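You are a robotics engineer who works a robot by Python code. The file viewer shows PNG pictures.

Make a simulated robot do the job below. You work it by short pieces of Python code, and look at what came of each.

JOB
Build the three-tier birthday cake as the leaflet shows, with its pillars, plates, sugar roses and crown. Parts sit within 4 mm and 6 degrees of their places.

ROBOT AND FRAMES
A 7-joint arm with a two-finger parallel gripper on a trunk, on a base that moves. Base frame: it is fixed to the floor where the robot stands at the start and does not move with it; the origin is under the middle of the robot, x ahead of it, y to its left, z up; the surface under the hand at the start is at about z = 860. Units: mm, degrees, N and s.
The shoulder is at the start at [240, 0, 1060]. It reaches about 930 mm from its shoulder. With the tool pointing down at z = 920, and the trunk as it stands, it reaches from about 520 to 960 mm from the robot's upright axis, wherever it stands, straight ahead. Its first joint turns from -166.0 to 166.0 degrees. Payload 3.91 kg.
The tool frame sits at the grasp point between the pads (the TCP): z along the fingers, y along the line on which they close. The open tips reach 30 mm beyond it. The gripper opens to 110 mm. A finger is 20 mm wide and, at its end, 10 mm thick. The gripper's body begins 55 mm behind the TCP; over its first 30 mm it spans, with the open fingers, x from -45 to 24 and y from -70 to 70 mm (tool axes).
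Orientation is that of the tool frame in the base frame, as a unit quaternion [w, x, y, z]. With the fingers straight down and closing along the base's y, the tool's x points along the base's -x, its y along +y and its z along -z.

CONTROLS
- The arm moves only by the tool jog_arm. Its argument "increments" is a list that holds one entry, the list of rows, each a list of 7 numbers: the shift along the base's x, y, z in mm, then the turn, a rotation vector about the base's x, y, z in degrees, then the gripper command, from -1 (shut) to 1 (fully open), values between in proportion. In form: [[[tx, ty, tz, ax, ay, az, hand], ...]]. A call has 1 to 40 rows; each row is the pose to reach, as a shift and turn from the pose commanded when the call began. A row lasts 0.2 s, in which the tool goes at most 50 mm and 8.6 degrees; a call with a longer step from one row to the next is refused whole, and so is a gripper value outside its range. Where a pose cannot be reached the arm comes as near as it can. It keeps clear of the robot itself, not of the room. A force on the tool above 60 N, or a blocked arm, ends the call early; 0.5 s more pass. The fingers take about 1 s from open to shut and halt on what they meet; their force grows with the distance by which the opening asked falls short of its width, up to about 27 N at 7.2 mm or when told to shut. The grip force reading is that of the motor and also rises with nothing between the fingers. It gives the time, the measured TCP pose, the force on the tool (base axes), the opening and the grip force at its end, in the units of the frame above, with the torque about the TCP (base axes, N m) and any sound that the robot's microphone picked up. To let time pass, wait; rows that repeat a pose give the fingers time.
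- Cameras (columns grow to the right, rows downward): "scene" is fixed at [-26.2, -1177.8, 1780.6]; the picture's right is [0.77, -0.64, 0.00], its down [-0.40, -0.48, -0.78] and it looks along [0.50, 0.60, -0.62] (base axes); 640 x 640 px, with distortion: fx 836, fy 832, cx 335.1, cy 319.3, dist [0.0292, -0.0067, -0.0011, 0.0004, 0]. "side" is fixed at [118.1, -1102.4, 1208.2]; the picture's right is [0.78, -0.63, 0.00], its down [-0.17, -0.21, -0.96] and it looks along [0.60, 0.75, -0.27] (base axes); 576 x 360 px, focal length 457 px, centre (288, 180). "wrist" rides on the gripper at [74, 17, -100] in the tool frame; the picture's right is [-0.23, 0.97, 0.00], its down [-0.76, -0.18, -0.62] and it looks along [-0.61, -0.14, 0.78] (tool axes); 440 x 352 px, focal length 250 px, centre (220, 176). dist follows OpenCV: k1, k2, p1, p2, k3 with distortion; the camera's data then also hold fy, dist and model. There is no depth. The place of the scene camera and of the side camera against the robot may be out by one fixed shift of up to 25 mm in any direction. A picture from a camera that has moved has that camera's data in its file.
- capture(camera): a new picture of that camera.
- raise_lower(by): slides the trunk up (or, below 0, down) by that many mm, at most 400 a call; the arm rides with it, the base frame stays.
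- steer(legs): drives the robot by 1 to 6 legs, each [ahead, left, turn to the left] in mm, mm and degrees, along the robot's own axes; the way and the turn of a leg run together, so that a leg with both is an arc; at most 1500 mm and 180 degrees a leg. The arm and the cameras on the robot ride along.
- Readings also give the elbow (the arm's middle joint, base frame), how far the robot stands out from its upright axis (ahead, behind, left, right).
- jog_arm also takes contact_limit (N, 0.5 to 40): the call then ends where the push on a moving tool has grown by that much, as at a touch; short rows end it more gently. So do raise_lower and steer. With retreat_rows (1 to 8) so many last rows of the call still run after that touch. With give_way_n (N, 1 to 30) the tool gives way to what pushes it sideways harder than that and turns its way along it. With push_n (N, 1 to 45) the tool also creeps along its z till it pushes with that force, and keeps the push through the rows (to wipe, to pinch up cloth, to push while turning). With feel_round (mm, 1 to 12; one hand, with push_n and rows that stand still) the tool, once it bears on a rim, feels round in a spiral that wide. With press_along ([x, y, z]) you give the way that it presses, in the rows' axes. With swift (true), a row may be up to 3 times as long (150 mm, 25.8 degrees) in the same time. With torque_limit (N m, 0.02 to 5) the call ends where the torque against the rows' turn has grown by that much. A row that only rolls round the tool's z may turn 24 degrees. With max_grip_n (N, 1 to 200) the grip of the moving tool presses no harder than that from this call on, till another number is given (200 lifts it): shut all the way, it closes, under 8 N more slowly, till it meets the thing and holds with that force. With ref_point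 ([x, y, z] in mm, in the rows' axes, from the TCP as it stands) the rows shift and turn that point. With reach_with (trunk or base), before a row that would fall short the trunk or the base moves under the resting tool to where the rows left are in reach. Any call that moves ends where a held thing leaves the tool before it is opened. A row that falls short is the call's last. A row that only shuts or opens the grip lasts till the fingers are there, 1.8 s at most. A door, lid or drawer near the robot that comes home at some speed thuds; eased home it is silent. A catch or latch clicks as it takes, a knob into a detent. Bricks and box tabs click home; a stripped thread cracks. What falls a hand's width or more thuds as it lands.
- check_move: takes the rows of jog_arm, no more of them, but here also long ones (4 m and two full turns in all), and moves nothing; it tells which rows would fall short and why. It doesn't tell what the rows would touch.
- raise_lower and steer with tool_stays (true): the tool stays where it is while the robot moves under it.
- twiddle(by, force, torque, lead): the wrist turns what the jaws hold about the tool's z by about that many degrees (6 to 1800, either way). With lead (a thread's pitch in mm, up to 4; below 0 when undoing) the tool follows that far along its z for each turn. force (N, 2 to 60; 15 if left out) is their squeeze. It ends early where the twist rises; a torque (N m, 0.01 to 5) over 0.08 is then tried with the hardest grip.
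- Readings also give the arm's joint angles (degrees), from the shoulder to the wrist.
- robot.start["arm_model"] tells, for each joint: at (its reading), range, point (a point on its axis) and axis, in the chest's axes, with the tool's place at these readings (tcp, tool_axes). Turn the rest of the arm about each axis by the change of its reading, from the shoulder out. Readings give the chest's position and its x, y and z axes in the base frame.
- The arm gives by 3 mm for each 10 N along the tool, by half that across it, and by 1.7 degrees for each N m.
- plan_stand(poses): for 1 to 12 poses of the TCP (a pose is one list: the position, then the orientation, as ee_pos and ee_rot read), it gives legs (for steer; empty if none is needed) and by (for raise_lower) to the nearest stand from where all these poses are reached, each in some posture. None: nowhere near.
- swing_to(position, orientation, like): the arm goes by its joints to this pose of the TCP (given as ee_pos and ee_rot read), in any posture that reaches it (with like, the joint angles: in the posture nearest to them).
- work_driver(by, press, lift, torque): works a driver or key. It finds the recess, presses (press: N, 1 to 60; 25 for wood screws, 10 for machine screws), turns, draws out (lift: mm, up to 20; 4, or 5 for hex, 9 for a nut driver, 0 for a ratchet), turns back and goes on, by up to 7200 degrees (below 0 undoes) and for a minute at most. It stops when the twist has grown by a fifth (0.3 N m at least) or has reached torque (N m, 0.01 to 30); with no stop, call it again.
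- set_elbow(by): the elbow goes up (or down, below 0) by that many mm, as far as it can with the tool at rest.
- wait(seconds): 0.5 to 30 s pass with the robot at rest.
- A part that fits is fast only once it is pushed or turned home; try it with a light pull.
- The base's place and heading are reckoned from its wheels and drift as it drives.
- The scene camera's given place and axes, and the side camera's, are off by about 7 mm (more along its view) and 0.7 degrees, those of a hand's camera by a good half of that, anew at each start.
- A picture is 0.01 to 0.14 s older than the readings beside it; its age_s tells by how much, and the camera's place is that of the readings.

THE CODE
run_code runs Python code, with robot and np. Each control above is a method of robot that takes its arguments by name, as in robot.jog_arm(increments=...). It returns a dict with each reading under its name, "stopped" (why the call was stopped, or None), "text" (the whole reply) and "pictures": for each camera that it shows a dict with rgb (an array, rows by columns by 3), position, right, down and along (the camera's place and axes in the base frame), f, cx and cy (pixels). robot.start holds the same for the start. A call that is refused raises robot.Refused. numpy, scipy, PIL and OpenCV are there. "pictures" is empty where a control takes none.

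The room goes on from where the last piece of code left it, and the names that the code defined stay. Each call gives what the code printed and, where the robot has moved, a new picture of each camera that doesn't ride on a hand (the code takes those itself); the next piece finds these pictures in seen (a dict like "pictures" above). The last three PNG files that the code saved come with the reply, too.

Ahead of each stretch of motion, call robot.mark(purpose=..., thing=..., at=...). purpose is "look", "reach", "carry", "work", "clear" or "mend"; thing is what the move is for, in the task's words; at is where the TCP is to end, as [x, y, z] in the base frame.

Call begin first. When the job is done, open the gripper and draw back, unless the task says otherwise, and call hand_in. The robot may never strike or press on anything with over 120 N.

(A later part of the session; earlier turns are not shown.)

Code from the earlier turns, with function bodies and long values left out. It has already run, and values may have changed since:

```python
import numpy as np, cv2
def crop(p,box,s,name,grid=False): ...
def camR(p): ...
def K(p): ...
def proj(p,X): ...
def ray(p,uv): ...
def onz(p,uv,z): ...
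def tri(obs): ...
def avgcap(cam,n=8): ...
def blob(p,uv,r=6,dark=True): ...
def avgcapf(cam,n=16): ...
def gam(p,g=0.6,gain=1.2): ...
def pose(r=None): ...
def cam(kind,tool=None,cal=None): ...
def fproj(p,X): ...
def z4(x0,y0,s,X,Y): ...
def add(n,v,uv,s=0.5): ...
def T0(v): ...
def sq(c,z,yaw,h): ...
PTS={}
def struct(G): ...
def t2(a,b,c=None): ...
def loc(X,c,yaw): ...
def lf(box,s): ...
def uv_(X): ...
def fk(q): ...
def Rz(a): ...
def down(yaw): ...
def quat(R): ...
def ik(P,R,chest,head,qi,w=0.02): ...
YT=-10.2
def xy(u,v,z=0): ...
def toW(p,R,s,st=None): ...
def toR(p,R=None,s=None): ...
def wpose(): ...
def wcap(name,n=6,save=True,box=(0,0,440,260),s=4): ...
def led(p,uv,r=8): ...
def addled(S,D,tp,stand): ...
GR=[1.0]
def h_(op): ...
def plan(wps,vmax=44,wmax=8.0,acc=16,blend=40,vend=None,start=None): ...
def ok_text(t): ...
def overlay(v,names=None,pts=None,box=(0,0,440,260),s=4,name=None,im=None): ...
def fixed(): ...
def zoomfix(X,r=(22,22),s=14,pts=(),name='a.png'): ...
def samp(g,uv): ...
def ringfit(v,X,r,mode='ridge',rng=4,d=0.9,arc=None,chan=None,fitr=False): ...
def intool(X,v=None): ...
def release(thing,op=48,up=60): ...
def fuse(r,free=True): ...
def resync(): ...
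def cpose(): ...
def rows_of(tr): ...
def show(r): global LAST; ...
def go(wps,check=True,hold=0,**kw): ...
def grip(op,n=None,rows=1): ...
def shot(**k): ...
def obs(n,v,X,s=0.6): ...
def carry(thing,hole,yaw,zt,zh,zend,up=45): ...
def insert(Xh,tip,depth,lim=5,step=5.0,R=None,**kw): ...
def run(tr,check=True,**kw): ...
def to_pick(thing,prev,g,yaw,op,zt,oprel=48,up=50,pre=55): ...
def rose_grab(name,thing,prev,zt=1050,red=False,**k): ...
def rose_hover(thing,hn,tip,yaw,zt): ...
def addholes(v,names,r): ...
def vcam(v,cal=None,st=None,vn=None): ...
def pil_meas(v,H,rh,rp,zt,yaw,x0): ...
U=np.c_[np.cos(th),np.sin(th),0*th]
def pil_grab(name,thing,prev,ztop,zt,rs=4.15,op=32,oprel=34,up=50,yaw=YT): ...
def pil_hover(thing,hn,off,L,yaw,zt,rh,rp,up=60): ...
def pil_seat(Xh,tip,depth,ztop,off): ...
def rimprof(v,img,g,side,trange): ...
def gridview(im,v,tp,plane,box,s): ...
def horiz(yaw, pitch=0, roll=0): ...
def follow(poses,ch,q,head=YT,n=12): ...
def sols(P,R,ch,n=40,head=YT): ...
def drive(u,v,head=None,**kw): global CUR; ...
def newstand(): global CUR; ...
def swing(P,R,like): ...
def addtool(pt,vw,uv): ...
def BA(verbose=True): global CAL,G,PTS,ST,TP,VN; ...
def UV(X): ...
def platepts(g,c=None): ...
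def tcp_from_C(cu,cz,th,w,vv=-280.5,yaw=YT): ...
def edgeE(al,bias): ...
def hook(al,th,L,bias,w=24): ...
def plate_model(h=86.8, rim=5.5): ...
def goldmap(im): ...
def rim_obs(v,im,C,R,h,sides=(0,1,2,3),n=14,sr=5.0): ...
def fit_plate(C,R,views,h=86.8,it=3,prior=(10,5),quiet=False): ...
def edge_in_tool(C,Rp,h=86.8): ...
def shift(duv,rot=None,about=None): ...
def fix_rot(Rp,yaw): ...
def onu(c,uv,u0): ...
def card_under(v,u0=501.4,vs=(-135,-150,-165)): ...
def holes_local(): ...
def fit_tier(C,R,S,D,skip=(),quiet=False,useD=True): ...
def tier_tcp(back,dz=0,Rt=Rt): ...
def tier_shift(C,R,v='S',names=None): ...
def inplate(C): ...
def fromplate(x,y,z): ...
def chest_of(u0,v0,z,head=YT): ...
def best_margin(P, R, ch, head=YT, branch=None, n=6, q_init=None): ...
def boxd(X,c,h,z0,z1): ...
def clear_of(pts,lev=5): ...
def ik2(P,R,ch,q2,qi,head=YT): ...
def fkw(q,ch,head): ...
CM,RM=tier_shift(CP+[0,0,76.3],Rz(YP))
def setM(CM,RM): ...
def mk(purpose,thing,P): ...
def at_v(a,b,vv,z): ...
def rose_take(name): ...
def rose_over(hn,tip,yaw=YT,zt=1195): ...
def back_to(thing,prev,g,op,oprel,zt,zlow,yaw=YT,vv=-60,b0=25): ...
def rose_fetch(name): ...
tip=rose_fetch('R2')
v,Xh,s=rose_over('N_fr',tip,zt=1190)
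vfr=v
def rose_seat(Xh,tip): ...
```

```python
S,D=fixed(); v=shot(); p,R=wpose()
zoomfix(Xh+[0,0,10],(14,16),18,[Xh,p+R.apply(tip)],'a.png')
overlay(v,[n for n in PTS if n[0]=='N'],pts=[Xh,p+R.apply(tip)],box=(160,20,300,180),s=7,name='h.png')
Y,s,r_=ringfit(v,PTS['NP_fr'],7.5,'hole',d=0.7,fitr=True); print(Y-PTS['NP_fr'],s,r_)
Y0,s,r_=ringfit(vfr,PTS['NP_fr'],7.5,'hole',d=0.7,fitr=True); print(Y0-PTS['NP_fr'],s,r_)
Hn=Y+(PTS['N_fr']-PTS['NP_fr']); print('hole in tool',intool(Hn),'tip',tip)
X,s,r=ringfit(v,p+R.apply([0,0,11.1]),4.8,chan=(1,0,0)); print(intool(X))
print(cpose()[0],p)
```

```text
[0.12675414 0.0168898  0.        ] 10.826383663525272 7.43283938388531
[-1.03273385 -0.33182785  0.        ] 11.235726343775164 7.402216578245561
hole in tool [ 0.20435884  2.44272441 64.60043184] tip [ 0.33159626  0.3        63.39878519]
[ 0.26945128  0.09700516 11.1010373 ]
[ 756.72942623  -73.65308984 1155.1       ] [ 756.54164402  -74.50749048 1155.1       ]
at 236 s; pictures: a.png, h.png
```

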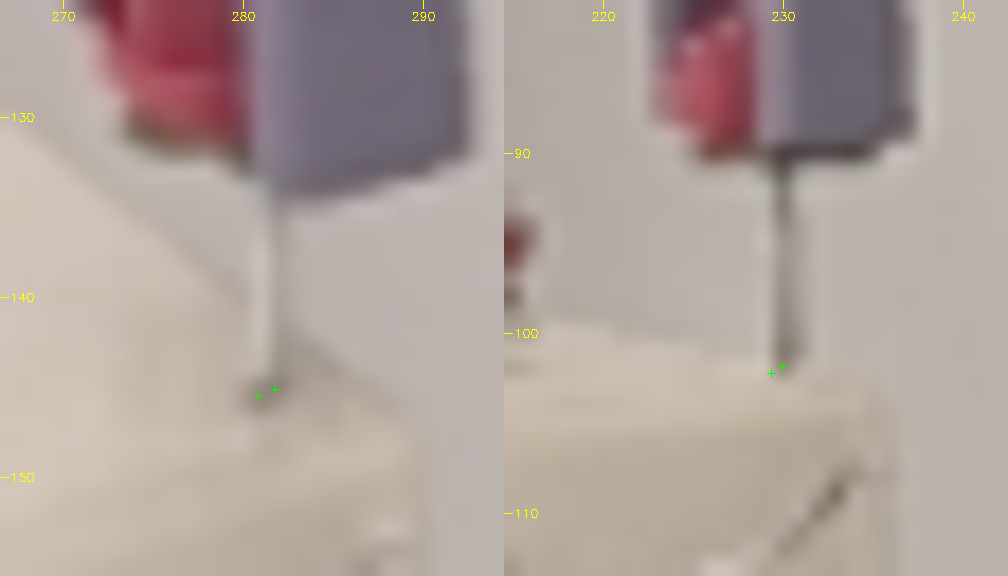

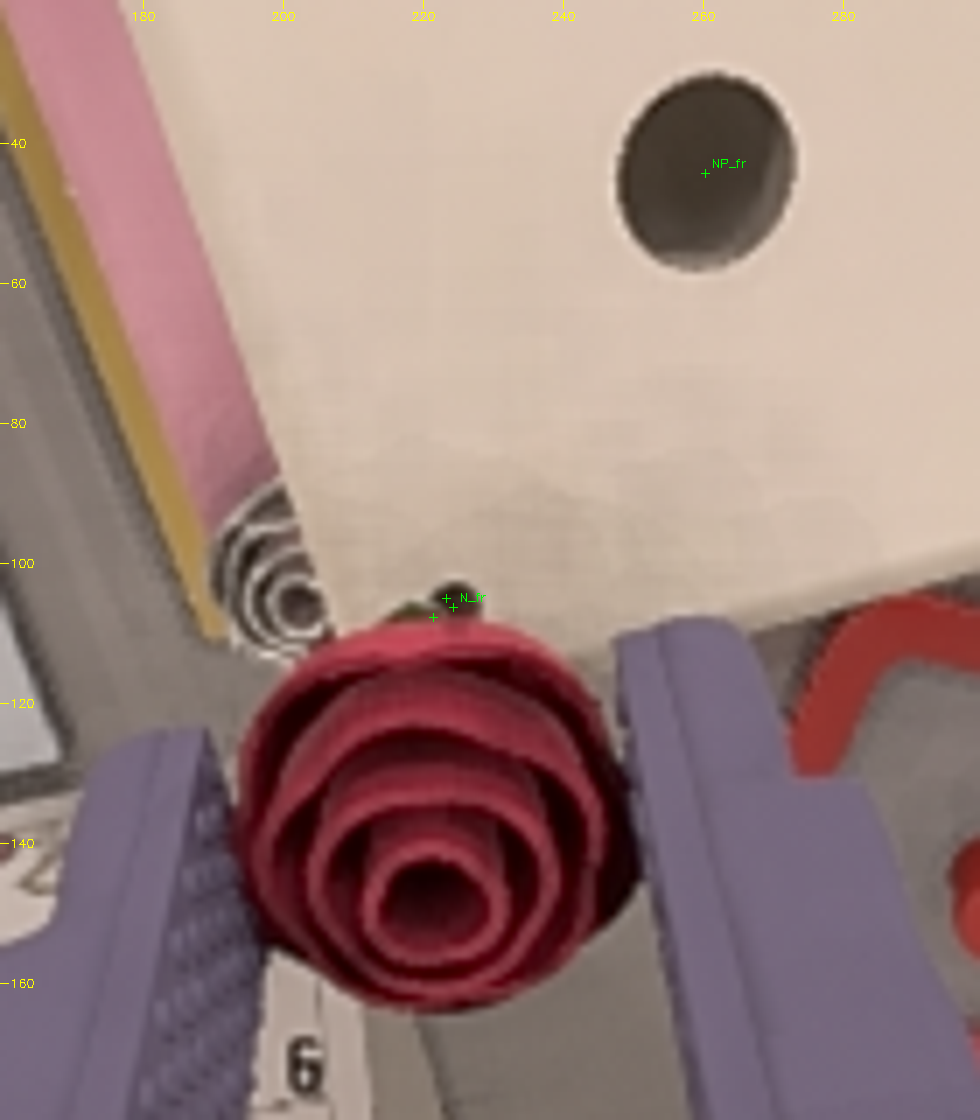

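```python
p,R=cpose(); d=R.apply([-0.1,2.1,0])
mk('mend','red rose',p+d-[0,0,30])
hh=GR[0]
tr=[(p+[0,0,2]+d*0.5,R,hh),(p+[0,0,1.5]+d,R,hh)]+[(p+d-[0,0,z],R,hh) for z in (2,6,11,16,21,26,30,34)]
run(tr,contact_limit=5); z=wpose()[0][2]; print('seat',z-Xh[2]-tip[2]+29.3)
v=shot(); Y,s,r_=ringfit(v,PTS['NP_fr'],7.45,'hole',d=0.7); print(Y-PTS['NP_fr'],s,intool(Y+(PTS['N_fr']-PTS['NP_fr'])))
```

```text
t 238.6 F [-0.3, -0.2, 3.2] T [0.01, -0.02, -0.03] open 31.7 ff 7.9 q [-77.4, 102.5, 81.1, 77.4, -100.4, -101.4, -2.8] elb [407.9, -23.1, 1253.1]
   rows 10 world [ 757.2  -73.5 1124.6] err [ 0.  -1.9  3.5] [ 0.    0.03 -0.08]
seat 0.0012148082841925145
[ 0.27406158 -1.19662781  0.        ] 10.15854816426157 [ 0.53607389  0.14652527 34.10110857]
at 239 s; pictures: scene, side
```

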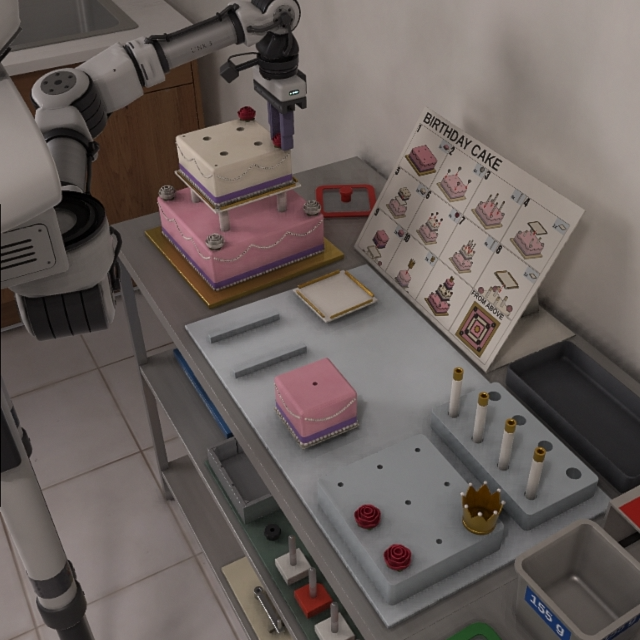

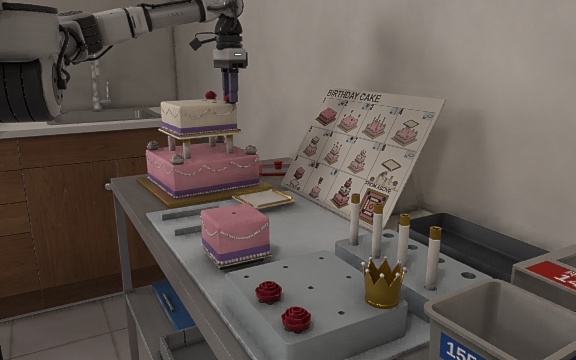

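```python
def rose_over(hn,tip,yaw=YT,zt=1195,gap=7):
    H=PTS[hn]; tgt=H-down(yaw).apply(tip)*[1,1,0]; p,R=cpose()
    mk('carry','red rose',np.r_[tgt[:2],H[2]+36])
    tr=plan([([p[0],p[1],1060],None,None,60),(at_v(p,tgt,-70,zt),down(yaw),None,90),([tgt[0],tgt[1],zt],None,None,18),([tgt[0],tgt[1],H[2]+tip[2]+gap+12],None,None)],start=cpose(),vend=9)
    P,Q,h=tr[-1]; tr+=[(P-[0,0,z],Q,h) for z in (6,10,12)]
    run(tr)
    a=yaw+180-8
    v=shot(); Xh,s,r=ringfit(v,H,2.55,'hole',d=0.6,rng=4,arc=(a-110,a+110),chan=(1,0,0)); print('hole',(Xh-H).round(1),round(s,1),intool(Xh).round(2),'tip',tip.round(2))
    HP=PTS['NP'+hn[1:]]; Y,s2,_=ringfit(v,HP,7.45,'hole',d=0.7); print('by pillar hole',(Y-HP).round(1),round(s2,1))
    p,R=wpose()
    overlay(v,[n for n in PTS if n[0]=='N'],pts=list(Xh+2.55*U[::6])+[p+R.apply(tip)],box=(100,0,340,200),s=5,name='h.png')
    return v,Xh,s
tip=rose_fetch('R3')
v,Xh,s=rose_over('N_nl',tip,zt=1195)
```

```text
t 239.4 F [-0.7, 1.0, 0.5] T [0.02, -0.03, -0.03] open 46.0 ff 0.0 q [-77.5, 102.3, 81.1, 77.7, -100.3, -101.2, -2.9] elb [404.0, -21.6, 1252.1]
    ['mean force: [0.14, 0.1, 1.42]']
t 244.6 F [0.2, -0.6, -0.4] T [-0.02, 0.01, 0.01] open 44.2 ff 0.1 q [-9.7, 101.8, 99.1, 124.0, -94.7, -75.9, -113.9] elb [585.4, -373.9, 1239.2]
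   rows 23 world [ 420.3 -687.7  948. ] err [-0.6 -1.   0. ] [-0.12 -0.1   0.09]
rose [-0.3 -0.6 -0.2] 6.4 [-0.2   0.48 12.8 ]
t 246.3 F [0.5, -0.3, 0.2] T [-0.01, 0.0, 0.02] open 31.8 ff 8.3 q [-9.7, 101.8, 99.1, 124.0, -94.7, -75.9, -113.9] elb [585.4, -373.9, 1239.2]
    ['mean force: [0.03, -0.08, 0.02]']
in hand [-0.18  0.08 12.9 ] 6.0
t 252.2 F [0.0, 0.3, -0.5] T [0.0, -0.02, 0.0] open 31.8 ff 8.2 q [-95.9, 104.5, 77.4, 76.8, -101.6, -105.0, 15.0] elb [299.4, 15.7, 1264.3]
   rows 27 world [ 642.5   72.6 1163.6] err [0.3 0.3 0.9] [ 0.09 -0.24 -0.25]
hole [0.3 0.7 0. ] 10.7 [ 0.19  0.53 73.1 ] tip [-0.18  0.3  65.2 ]
by pillar hole [ 2.1 -0.1  0. ] 1.9
at 252 s; pictures: scene, side, g.png, h.png
```

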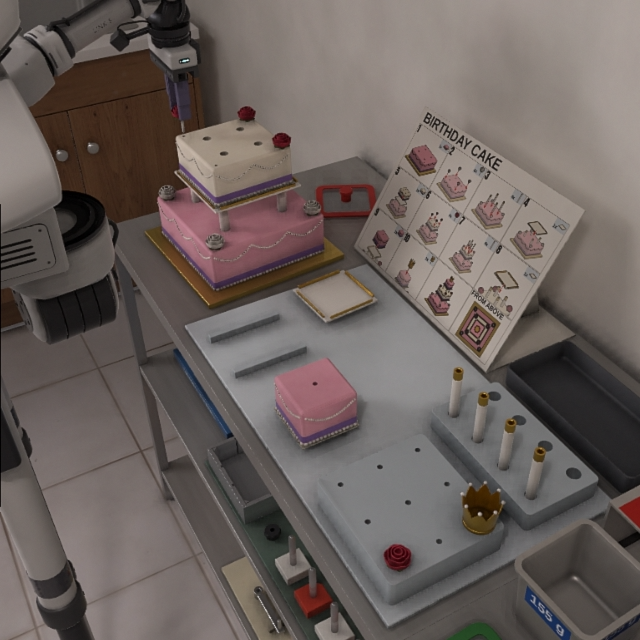

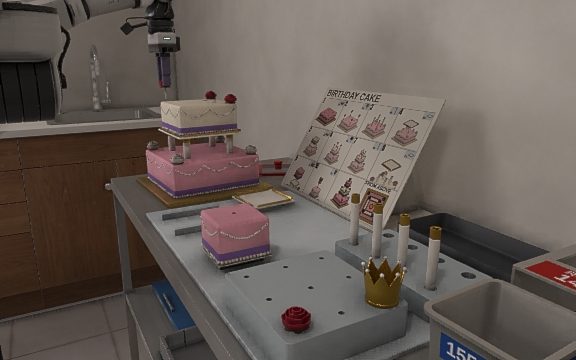

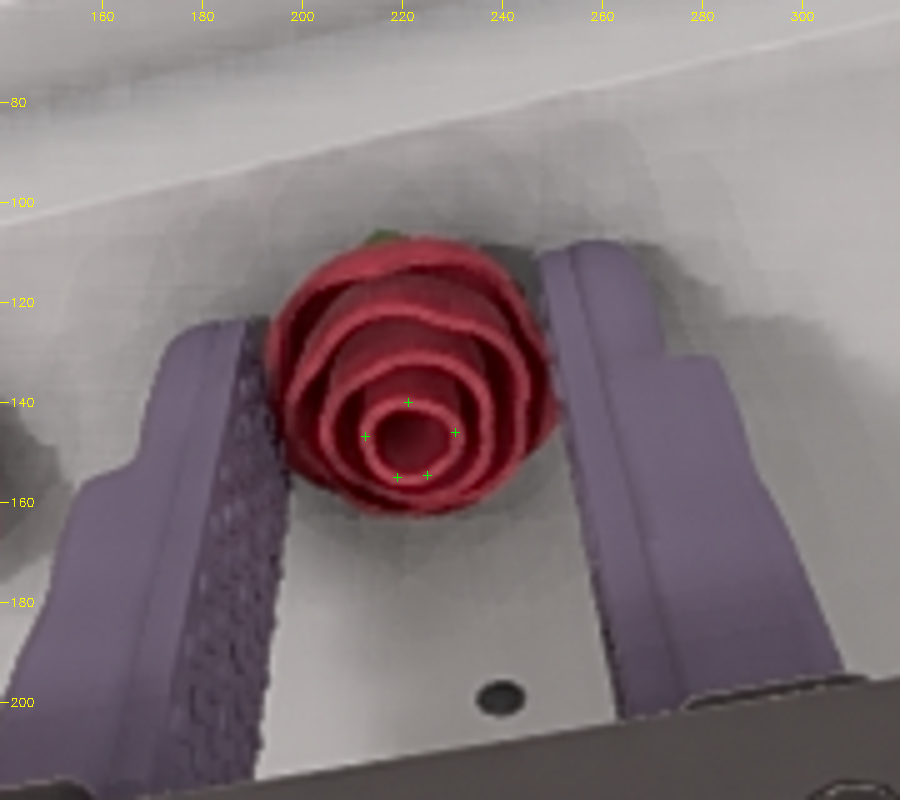

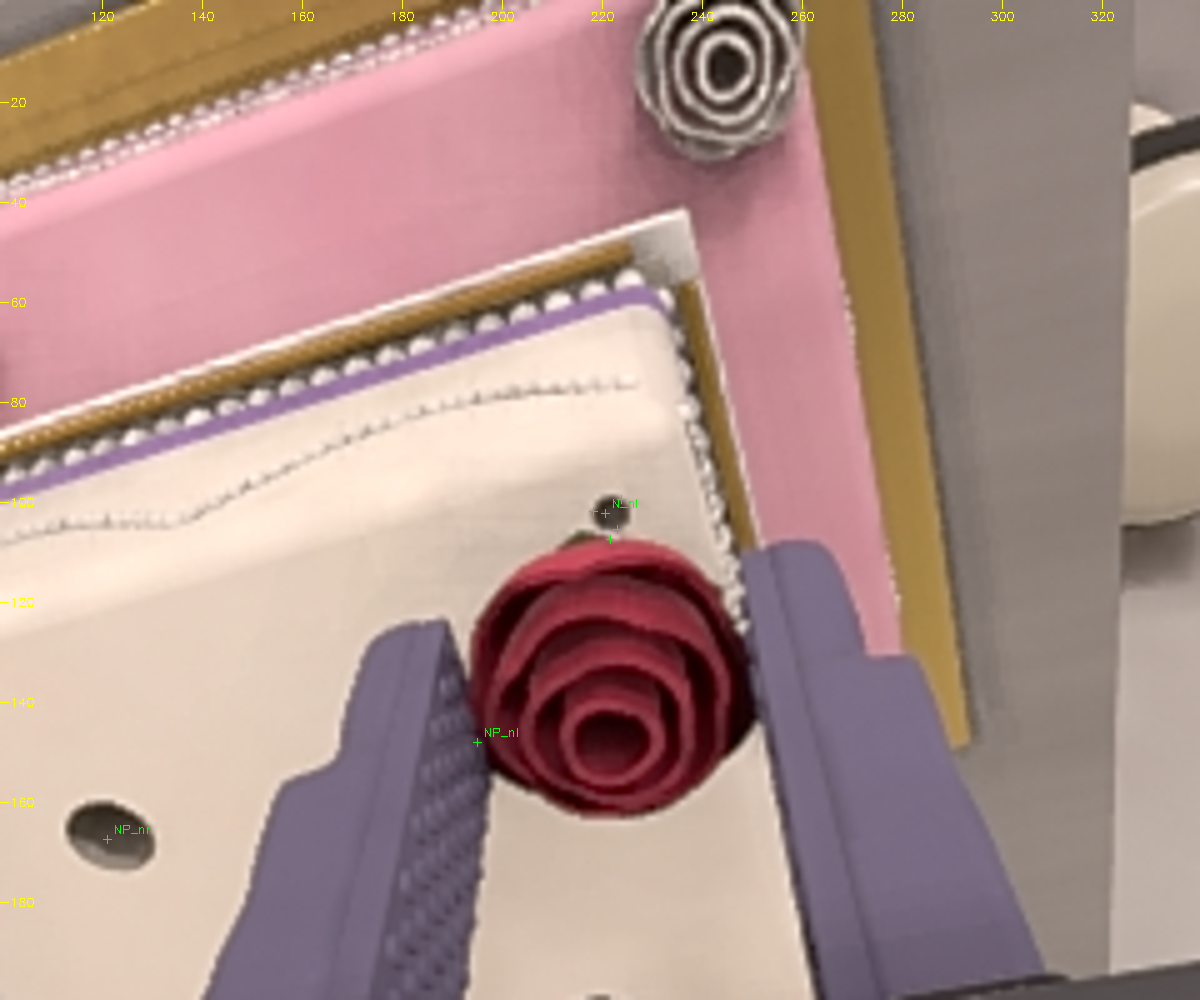

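```python
rose_seat(Xh,tip)
tip=rose_fetch('R6')
v,Xh,s=rose_over('N_nr',tip,zt=1188)
```

```text
shift [-0.29  0.31 -7.9 ]
t 255.0 F [0.0, 0.1, -0.6] T [-0.03, -0.03, -0.01] open 31.8 ff 8.6 q [-96.9, 101.9, 79.5, 79.7, -100.0, -102.0, 14.3] elb [292.9, 21.7, 1251.3]
    ["stopped in row 10: the force on the tool changed by as much as was asked; the commanded pose now lies on the row's line, as far along as the tool got"]
   rows 10 world [ 641.7   72.9 1127.4] err [-0.3  0.2  5.5] [-0.06 -0.13 -0.15]
seat 1.0
t 255.7 F [0.8, 0.0, 0.2] T [-0.03, -0.02, -0.02] open 46.1 ff 0.1 q [-97.0, 102.0, 79.4, 79.9, -100.1, -102.1, 14.1] elb [292.9, 21.7, 1251.3]
    ['mean force: [-0.02, 0.23, -0.16]']
t 261.6 F [-0.4, 0.6, 0.3] T [0.0, -0.02, -0.02] open 45.0 ff 0.0 q [1.1, 101.5, 100.1, 112.9, -96.9, -76.3, -113.2] elb [568.8, -437.3, 1236.3]
   rows 26 world [ 407.8 -755.4  948.1] err [-0.9  0.1  0.1] [-0.22  0.13 -0.02]
rose [-2.1 -0.5 -0.3] 6.7 [ 1.02 -0.74 12.9 ]
t 263.5 F [0.3, -0.4, 0.8] T [0.02, -0.01, 0.02] open 31.5 ff 8.3 q [1.0, 101.5, 100.0, 112.9, -96.8, -76.4, -113.2] elb [571.2, -438.2, 1238.1]
    ['mean force: [-0.15, -0.11, 0.05]']
in hand [ 1.08  0.05 13.3 ] 6.1
t 269.2 F [-0.1, 0.0, -0.2] T [-0.01, -0.01, -0.01] open 31.5 ff 8.1 q [-97.9, 104.4, 72.7, 99.2, -107.5, -104.2, -6.6] elb [286.4, 16.4, 1268.8]
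   rows 26 world [ 629.3  -57.3 1164. ] err [ 1.2 -0.   0.9] [-0.1   0.12 -0.02]
hole [ 1.4 -0.4  0. ] 10.4 [ 0.7   0.14 73.5 ] tip [ 1.08  0.3  65.6 ]
by pillar hole [ 1.4 -0.3  0. ] 3.4
at 269 s; pictures: scene, side, g.png, h.png
```

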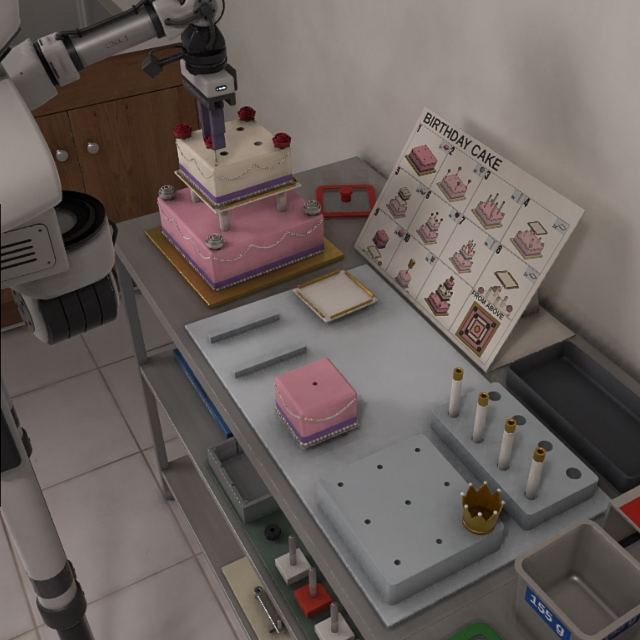

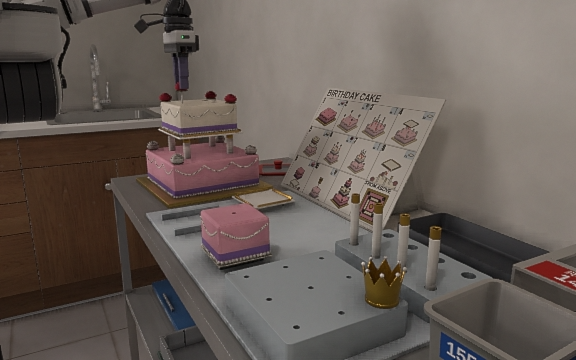

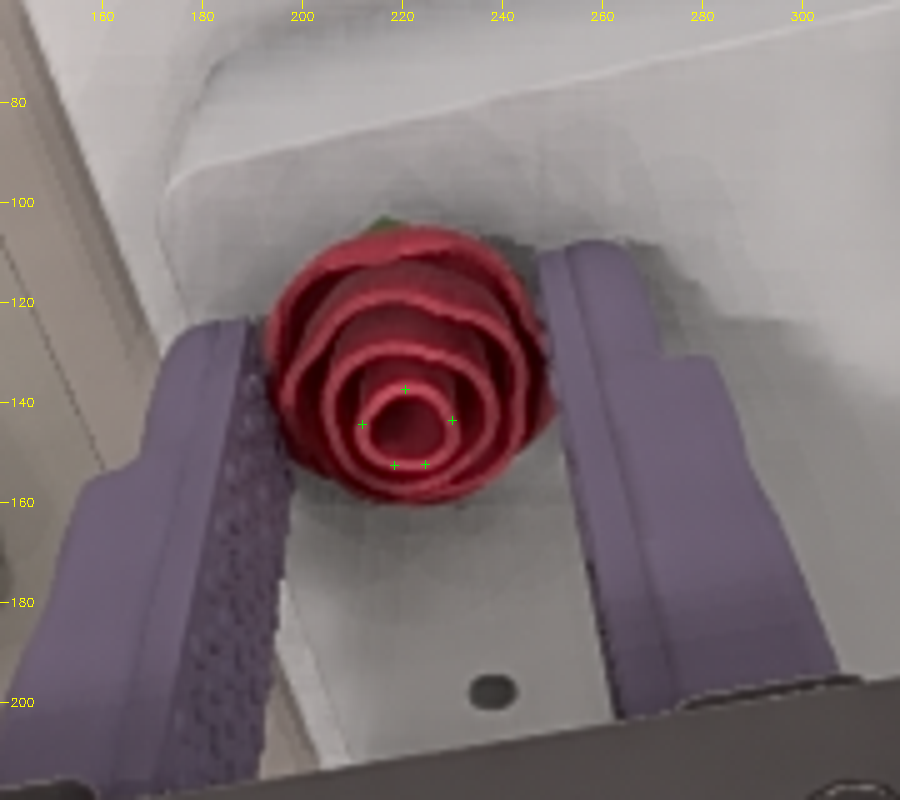

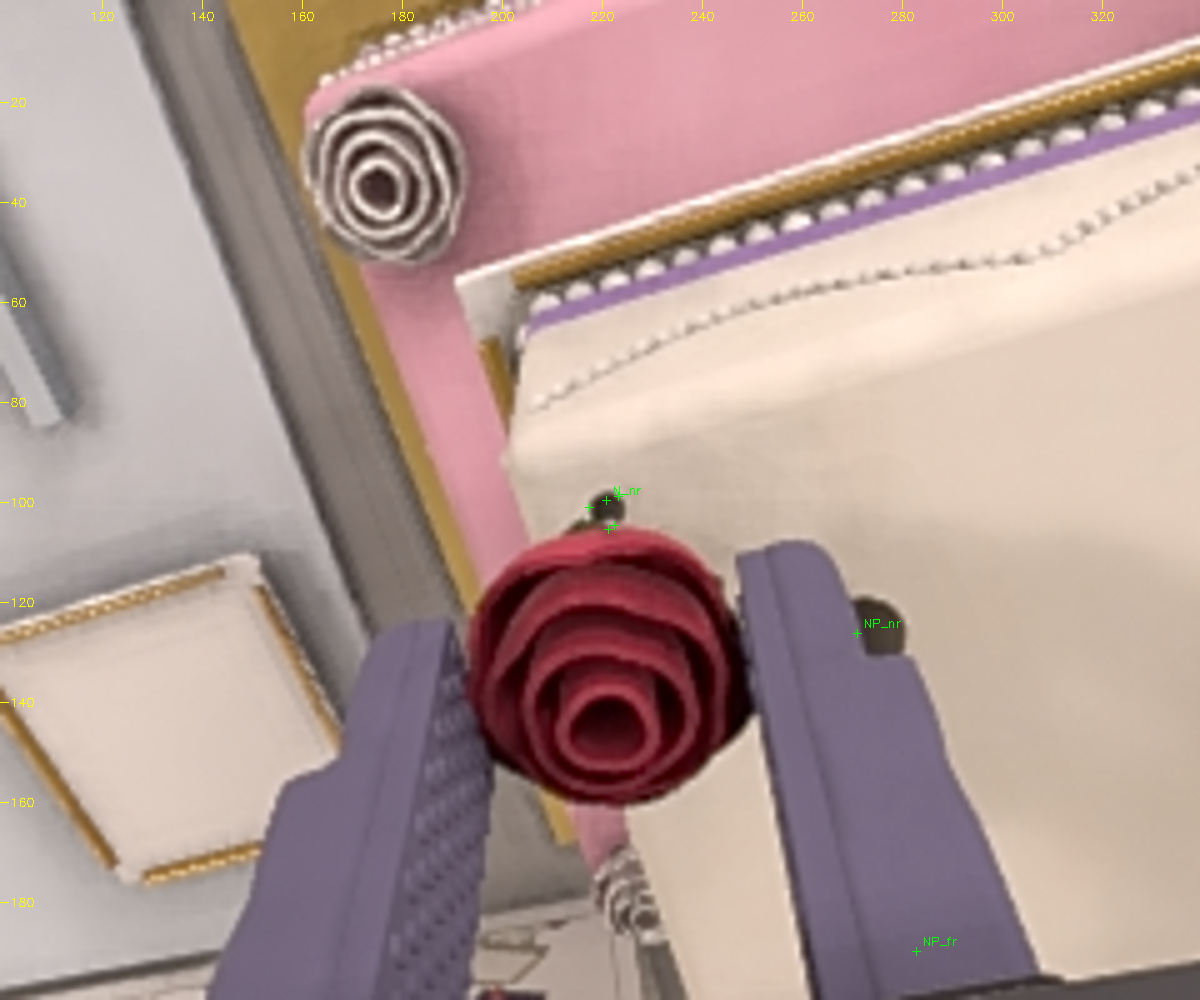

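```python
rose_seat(Xh,tip)
ZS=989.2
back_to('short pillar','red rose',np.r_[PTS['PS0'][:2],ZS+6],30,46,1170,1065)
v=shot(); X,s,r_=ringfit(v,np.r_[PTS['PS0'][:2],ZS],3.5,'hole',d=0.6,chan=(1,0,0),fitr=True); o=intool(X); print('pillar',(X-PTS['PS0']).round(1),round(s,1),r_,o.round(2))
overlay(v,['PS1','PS0'],pts=list(X+r_*U[::3])+list(X+7*U[::3]),box=(100,40,340,220),s=5,name='h.png')
S,D=fixed(); zoomfix(CM,(70,45),5,[],'a.png')
```

```text
shift [ 0.33 -0.23 -7.9 ]
t 271.9 F [-0.6, -0.2, -0.5] T [-0.04, -0.01, 0.01] open 31.5 ff 8.2 q [-98.5, 101.9, 75.3, 101.9, -104.9, -101.7, -7.4] elb [281.9, 20.7, 1249.5]
    ["stopped in row 10: the force on the tool changed by as much as was asked; the commanded pose now lies on the row's line, as far along as the tool got"]
   rows 10 world [ 628.6  -58.3 1128.5] err [-0.3 -0.8  6.2] [ 0.17  0.06 -0.01]
seat 1.7
t 272.7 F [0.3, -0.2, -0.6] T [-0.01, 0.01, 0.02] open 46.4 ff 0.0 q [-98.5, 101.9, 75.2, 101.9, -104.9, -101.7, -7.4] elb [285.9, 18.1, 1250.3]
    ['mean force: [-0.17, 0.03, -0.01]']
t 277.1 F [-0.4, -0.1, 0.2] T [0.01, 0.02, -0.05] open 30.7 ff 0.1 q [-28.2, 102.1, 95.6, 102.5, -100.7, -82.0, -74.2] elb [579.5, -259.6, 1243.1]
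   rows 19 world [ 652.2 -615.6  993.3] err [-0.2  0.8 -1.9] [-0.1   0.12  0.21]
pillar [-1.4 -0.3 -0.2] 6.6 4.2214565599807745 [ 0.96 -1.28  4.1 ]
at 277 s; pictures: scene, side, h.png, a.png
```

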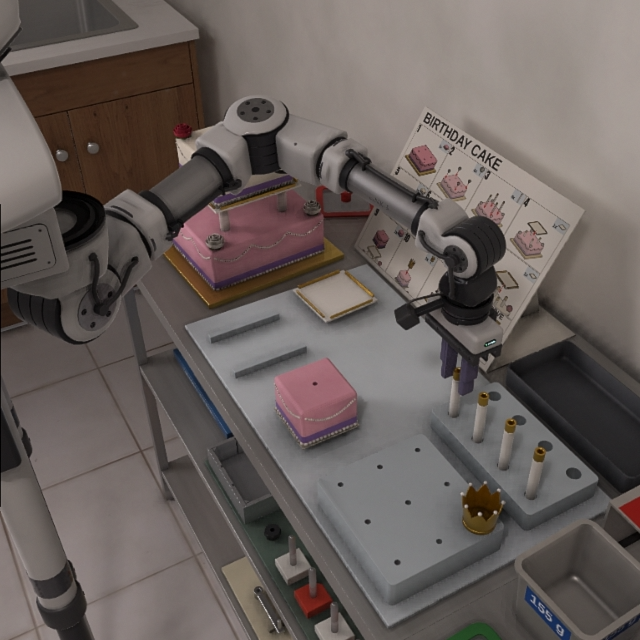

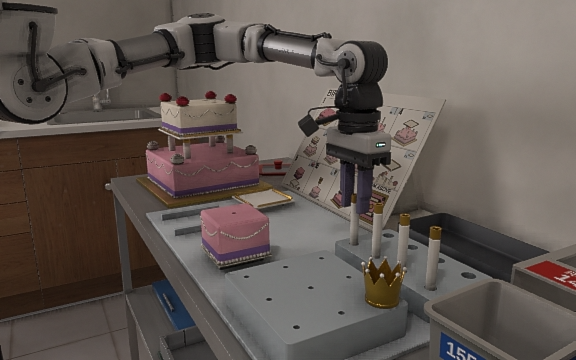

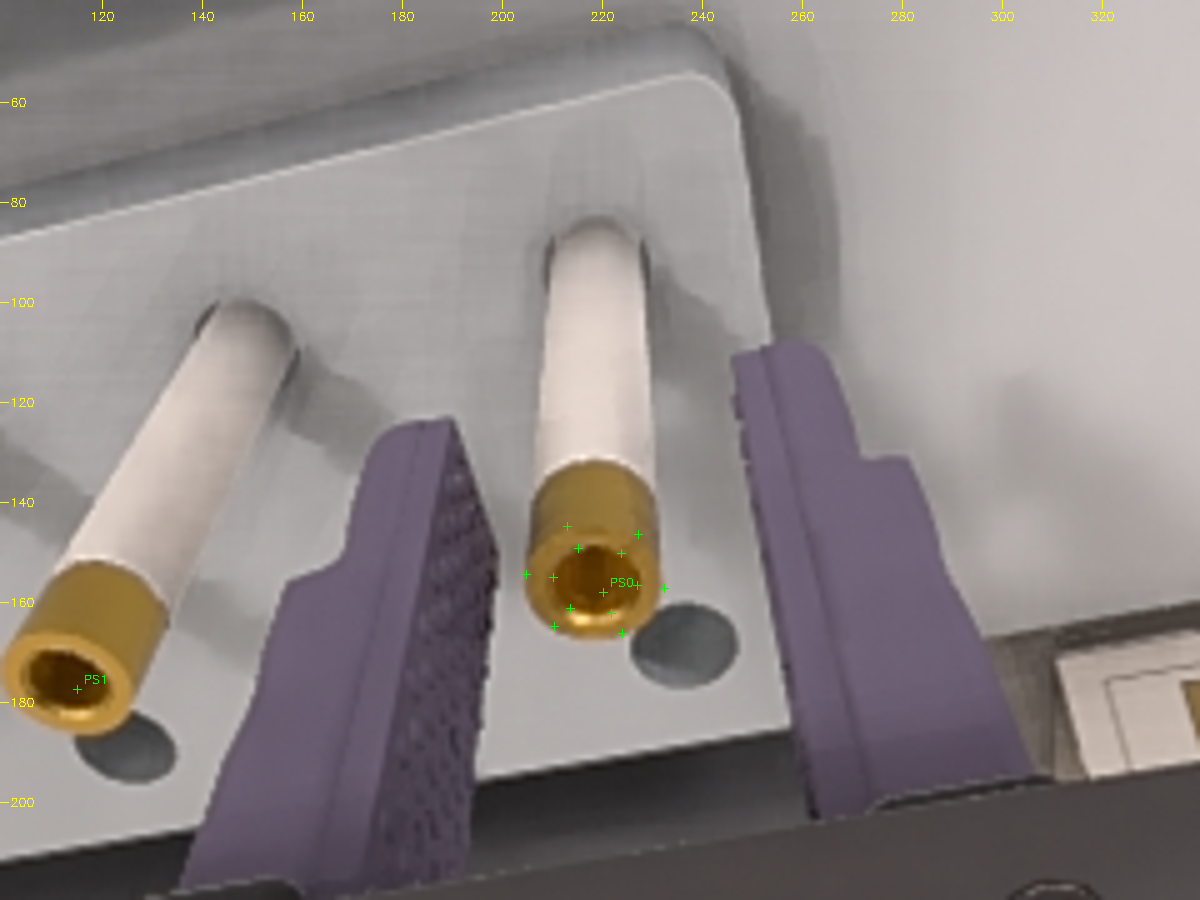

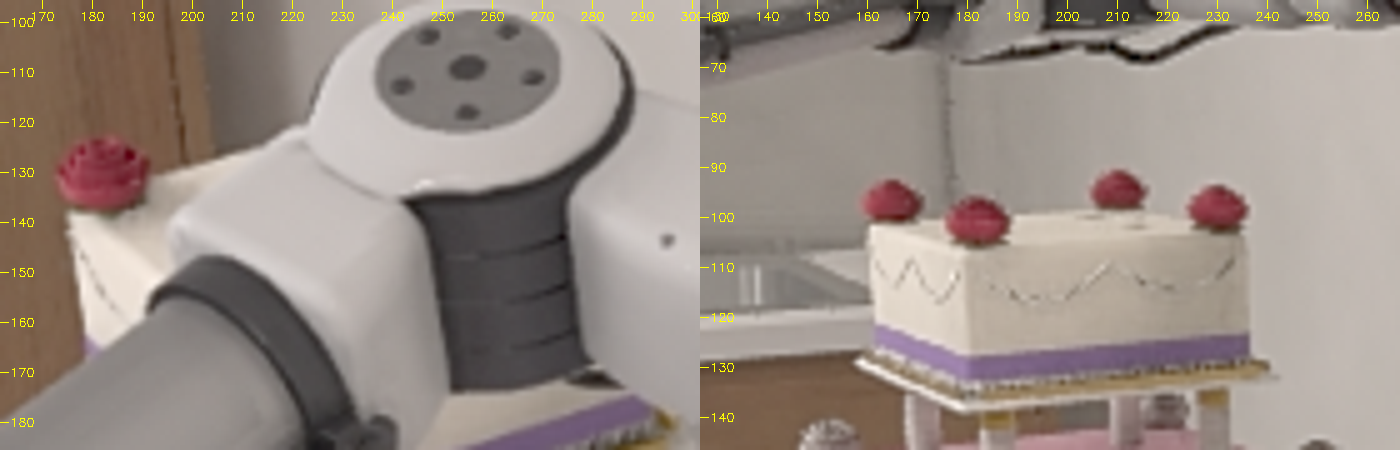

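```python
LS=121.7
def pil_take():
    r=grip(0,16); assert 10.5<r['opening']<16
    v=shot(); X,s,r=ringfit(v,np.r_[wpose()[0][:2],ZS],4.2,'hole',d=0.6,chan=(1,0,0)); off=intool(X); print('in hand',off.round(2),round(s,1))
    return off
def pil_over(hn,off,yaw=YT,gap=8):
    H=PTS[hn]; zt_=off[2]+LS; tgt=H-down(yaw).apply([off[0],0,0])*[1,1,0]; p,R=cpose(); zt=1124+zt_
    mk('carry','short pillar',np.r_[tgt[:2],H[2]+54])
    tr=plan([([p[0],p[1],1115],None,None,62),(at_v(p,tgt,-60,zt),down(yaw),None,80),([tgt[0],tgt[1],zt],None,None,10),([tgt[0],tgt[1],H[2]+zt_+gap+12],None,None)],start=cpose(),vend=9)
    P,Q,h=tr[-1]; tr+=[(P-[0,0,z],Q,h) for z in (6,10,12)]
    run(tr)
    v=shot(); Xh,ft,s=pil_meas(v,H,7.45,6.5,zt_-3.5,yaw,off[0]); p,R=wpose()
    overlay(v,[n for n in PTS if n[0]=='N'],pts=list(Xh+7.45*U[::2])+list(p+R.apply(ft)+6.5*U[::2]),box=(160,30,280,180),s=7,name='h.png')
    return v,Xh,np.array([ft[0],ft[1],zt_]),s
off=pil_take()
v,Xh,tip,s=pil_over('NP_fl',off)
S,D=fixed(); p,R=wpose(); zoomfix(Xh+[0,0,15],(16,22),14,[Xh,p+R.apply(tip)],'a.png')
```

```text
t 278.3 F [0.6, -0.1, -0.1] T [0.01, -0.04, -0.01] open 13.6 ff 15.9 q [-28.2, 102.1, 95.6, 102.5, -100.7, -82.0, -74.2] elb [579.5, -259.6, 1243.1]
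    ['mean force: [0.0, -0.15, -0.09]']
in hand [-2.43 -0.51  4.2 ] 3.1
t 283.4 F [0.8, -0.8, -0.4] T [0.0, 0.03, -0.01] open 13.5 ff 15.5 q [-75.9, 108.1, 75.2, 54.6, -97.0, -112.2, 16.2] elb [411.5, -35.6, 1293.8]
   rows 24 world [ 736.1   29.9 1225.1] err [ 1.4 -0.5  0.7] [-0.1   0.12  0.32]
hole [ 0.3 -1.   0. ] 9.3 [ -1.71  -0.37 134.6 ] foot [  0.5   -0.11 122.4 ] 9.3
at 283 s; pictures: scene, side, h.png, a.png
```

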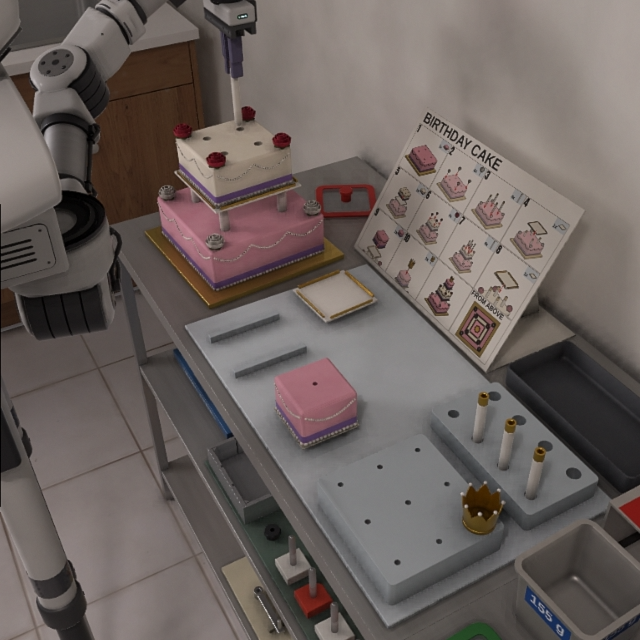

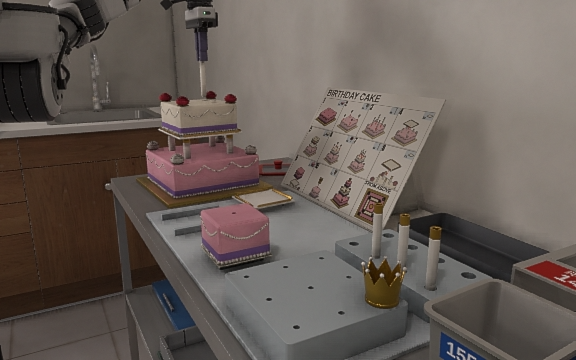

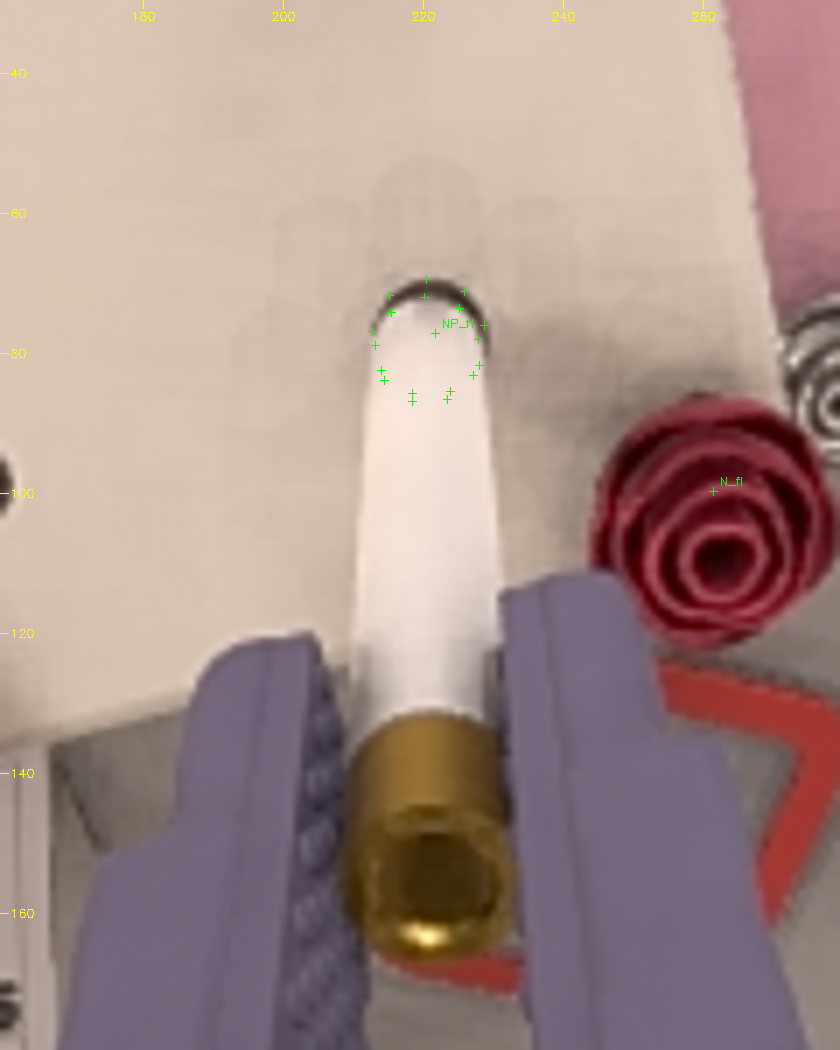

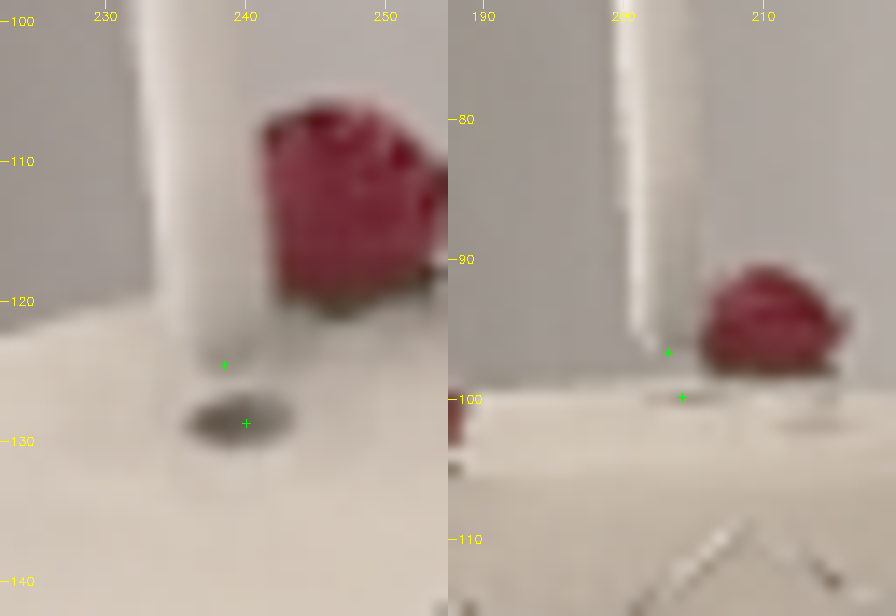

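```python
tip[0]=0.7
insert(Xh,tip,73+5,lim=8); z=wpose()[0][2]-off[2]; print('top of pillar',z)
S,D=fixed(); v=shot(); overlay(v,[n for n in PTS if n[0]=='N'],box=(100,0,340,200),s=5,name='h.png')
```

```text
shift [ 2.31 -0.69 -8.71]
t 288.0 F [0.8, 0.1, -0.6] T [-0.06, -0.03, -0.05] open 13.5 ff 15.4 q [-80.2, 103.0, 80.3, 64.6, -98.0, -104.1, 12.2] elb [391.2, -14.1, 1256.5]
    ["stopped in row 19: the force on the tool changed by as much as was asked; the commanded pose now lies on the row's line, as far along as the tool got"]
   rows 19 world [ 737.7   28.2 1143.9] err [ 0.2 -1.3  5.9] [-0.07 -0.04  0.2 ]
top of pillar 1139.7032724317644
at 288 s; pictures: scene, side, h.png
```

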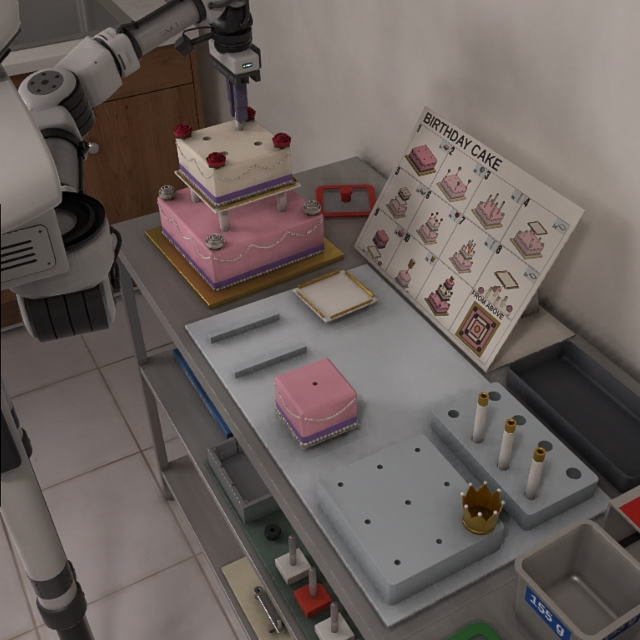

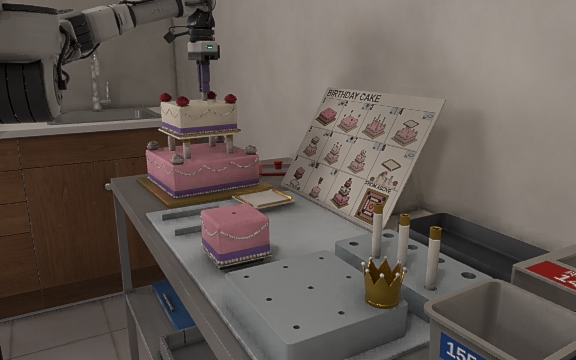

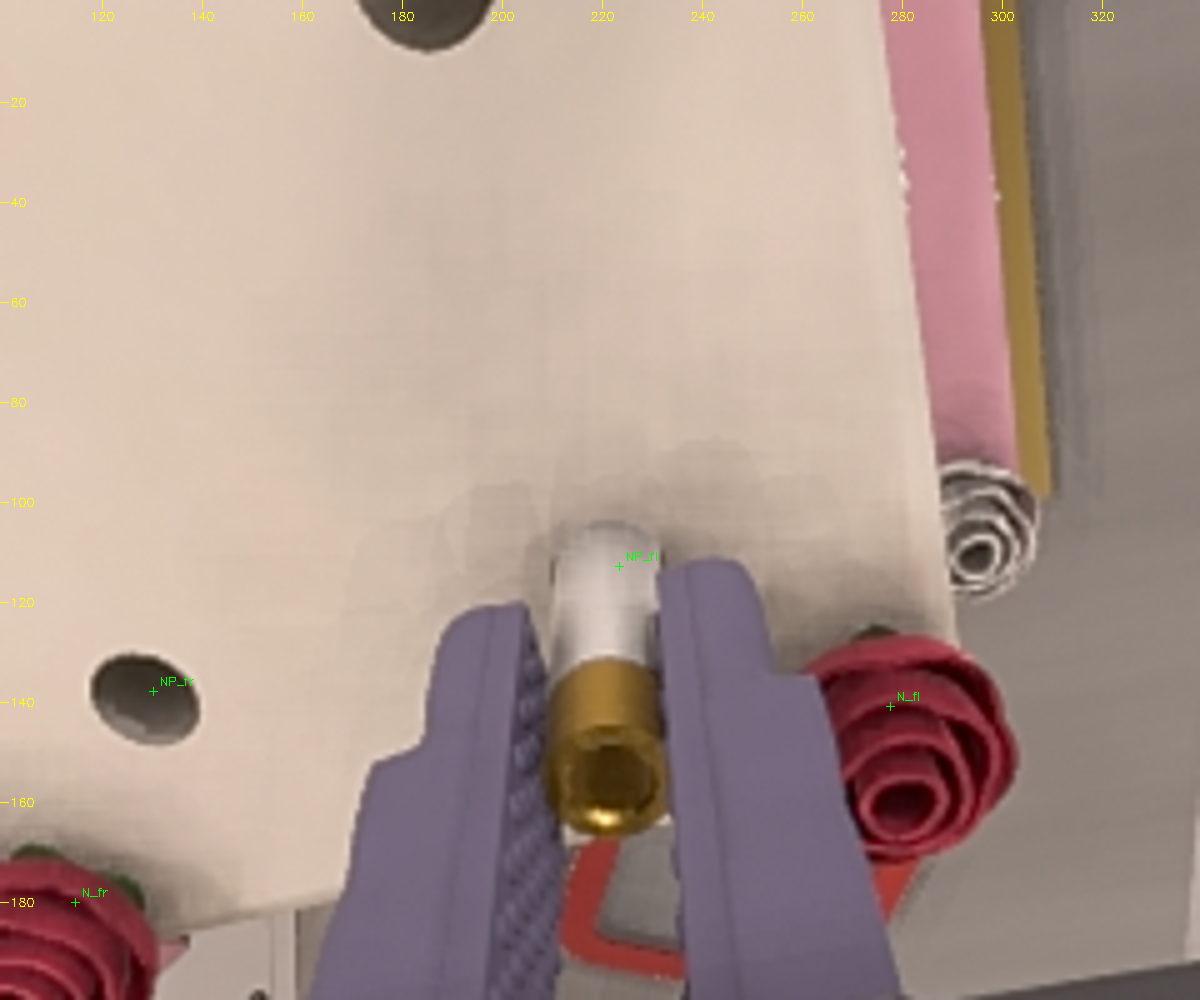

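```python
def pil_fetch(name):
    back_to('short pillar','short pillar',np.r_[PTS[name][:2]+[-0.8,-0.4],ZS+6],30,28,1200,1065,b0=22)
    v=shot(); X,s,r_=ringfit(v,np.r_[PTS[name][:2],ZS],4.2,'hole',d=0.6,chan=(1,0,0)); o=intool(X); print('pillar',(X-PTS[name]).round(1),round(s,1),o.round(2))
    overlay(v,[name],pts=list(X+4.2*U[::3]),box=(140,60,320,220),s=5,name='g.png')
    if s<3 or np.abs(o[:2]).max()>6: raise RuntimeError('off')
    if abs(o[0])>4 or abs(o[1])>1.8:
        p,R=cpose(); go([(p+R.apply([0,o[1]*0.8,0]),None,None)])
    r=grip(0,16); assert 10.5<r['opening']<16
    return np.array([o[0],0,o[2]])
def pil_in(Xh,tip,off):
    assert abs(tip[0]-off[0])<2.2 and abs(tip[1])<1.5,(tip,off)
    tip=tip.copy(); tip[0]=0.6*tip[0]+0.4*off[0]
    insert(Xh,tip,73+5,lim=8); z=wpose()[0][2]-off[2]; print('top of pillar',z); assert abs(z-1139.3)<2.6,'not seated'
off=pil_fetch('PS1')
v,Xh,tip,s=pil_over('NP_nl',off)
```

```text
t 288.8 F [-0.1, -0.2, -0.7] T [-0.02, 0.01, -0.01] open 28.8 ff 0.0 q [-80.2, 103.1, 80.2, 64.5, -98.0, -104.2, 12.3] elb [391.2, -14.1, 1256.5]
    ['mean force: [-0.05, -0.09, 0.32]']
t 293.8 F [0.5, 0.2, 0.2] T [0.0, -0.01, 0.02] open 30.7 ff 0.0 q [-19.3, 100.5, 94.5, 96.4, -99.7, -84.7, -77.0] elb [585.3, -314.9, 1229.4]
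   rows 23 world [ 642.5 -674.3  995.8] err [ 1.2 -0.3  0.6] [ 0.21 -0.25 -0.13]
pillar [-0.4 -0.7 -0.2] 6.4 [ 0.78 -0.19  6.6 ]
t 295.2 F [-1.4, 0.6, -0.2] T [0.01, -0.02, 0.01] open 13.4 ff 15.6 q [-19.4, 100.5, 94.5, 96.4, -99.7, -84.7, -77.0] elb [585.3, -314.9, 1229.4]
    ['mean force: [0.02, -0.05, -0.12]']
t 300.7 F [0.2, -0.8, -0.4] T [0.0, 0.01, 0.01] open 13.4 ff 15.1 q [-89.2, 109.1, 73.7, 70.3, -103.3, -110.8, 12.8] elb [337.8, -8.1, 1293.8]
   rows 26 world [ 668.7   39.2 1226.9] err [-1.7  1.3  0.1] [ 0.21 -0.25 -0.13]
hole [-0.3  0.1  0. ] 9.7 [ -0.33  -1.55 136.4 ] foot [  0.97  -0.59 124.79] 9.3
at 301 s; pictures: scene, side, g.png, h.png
```

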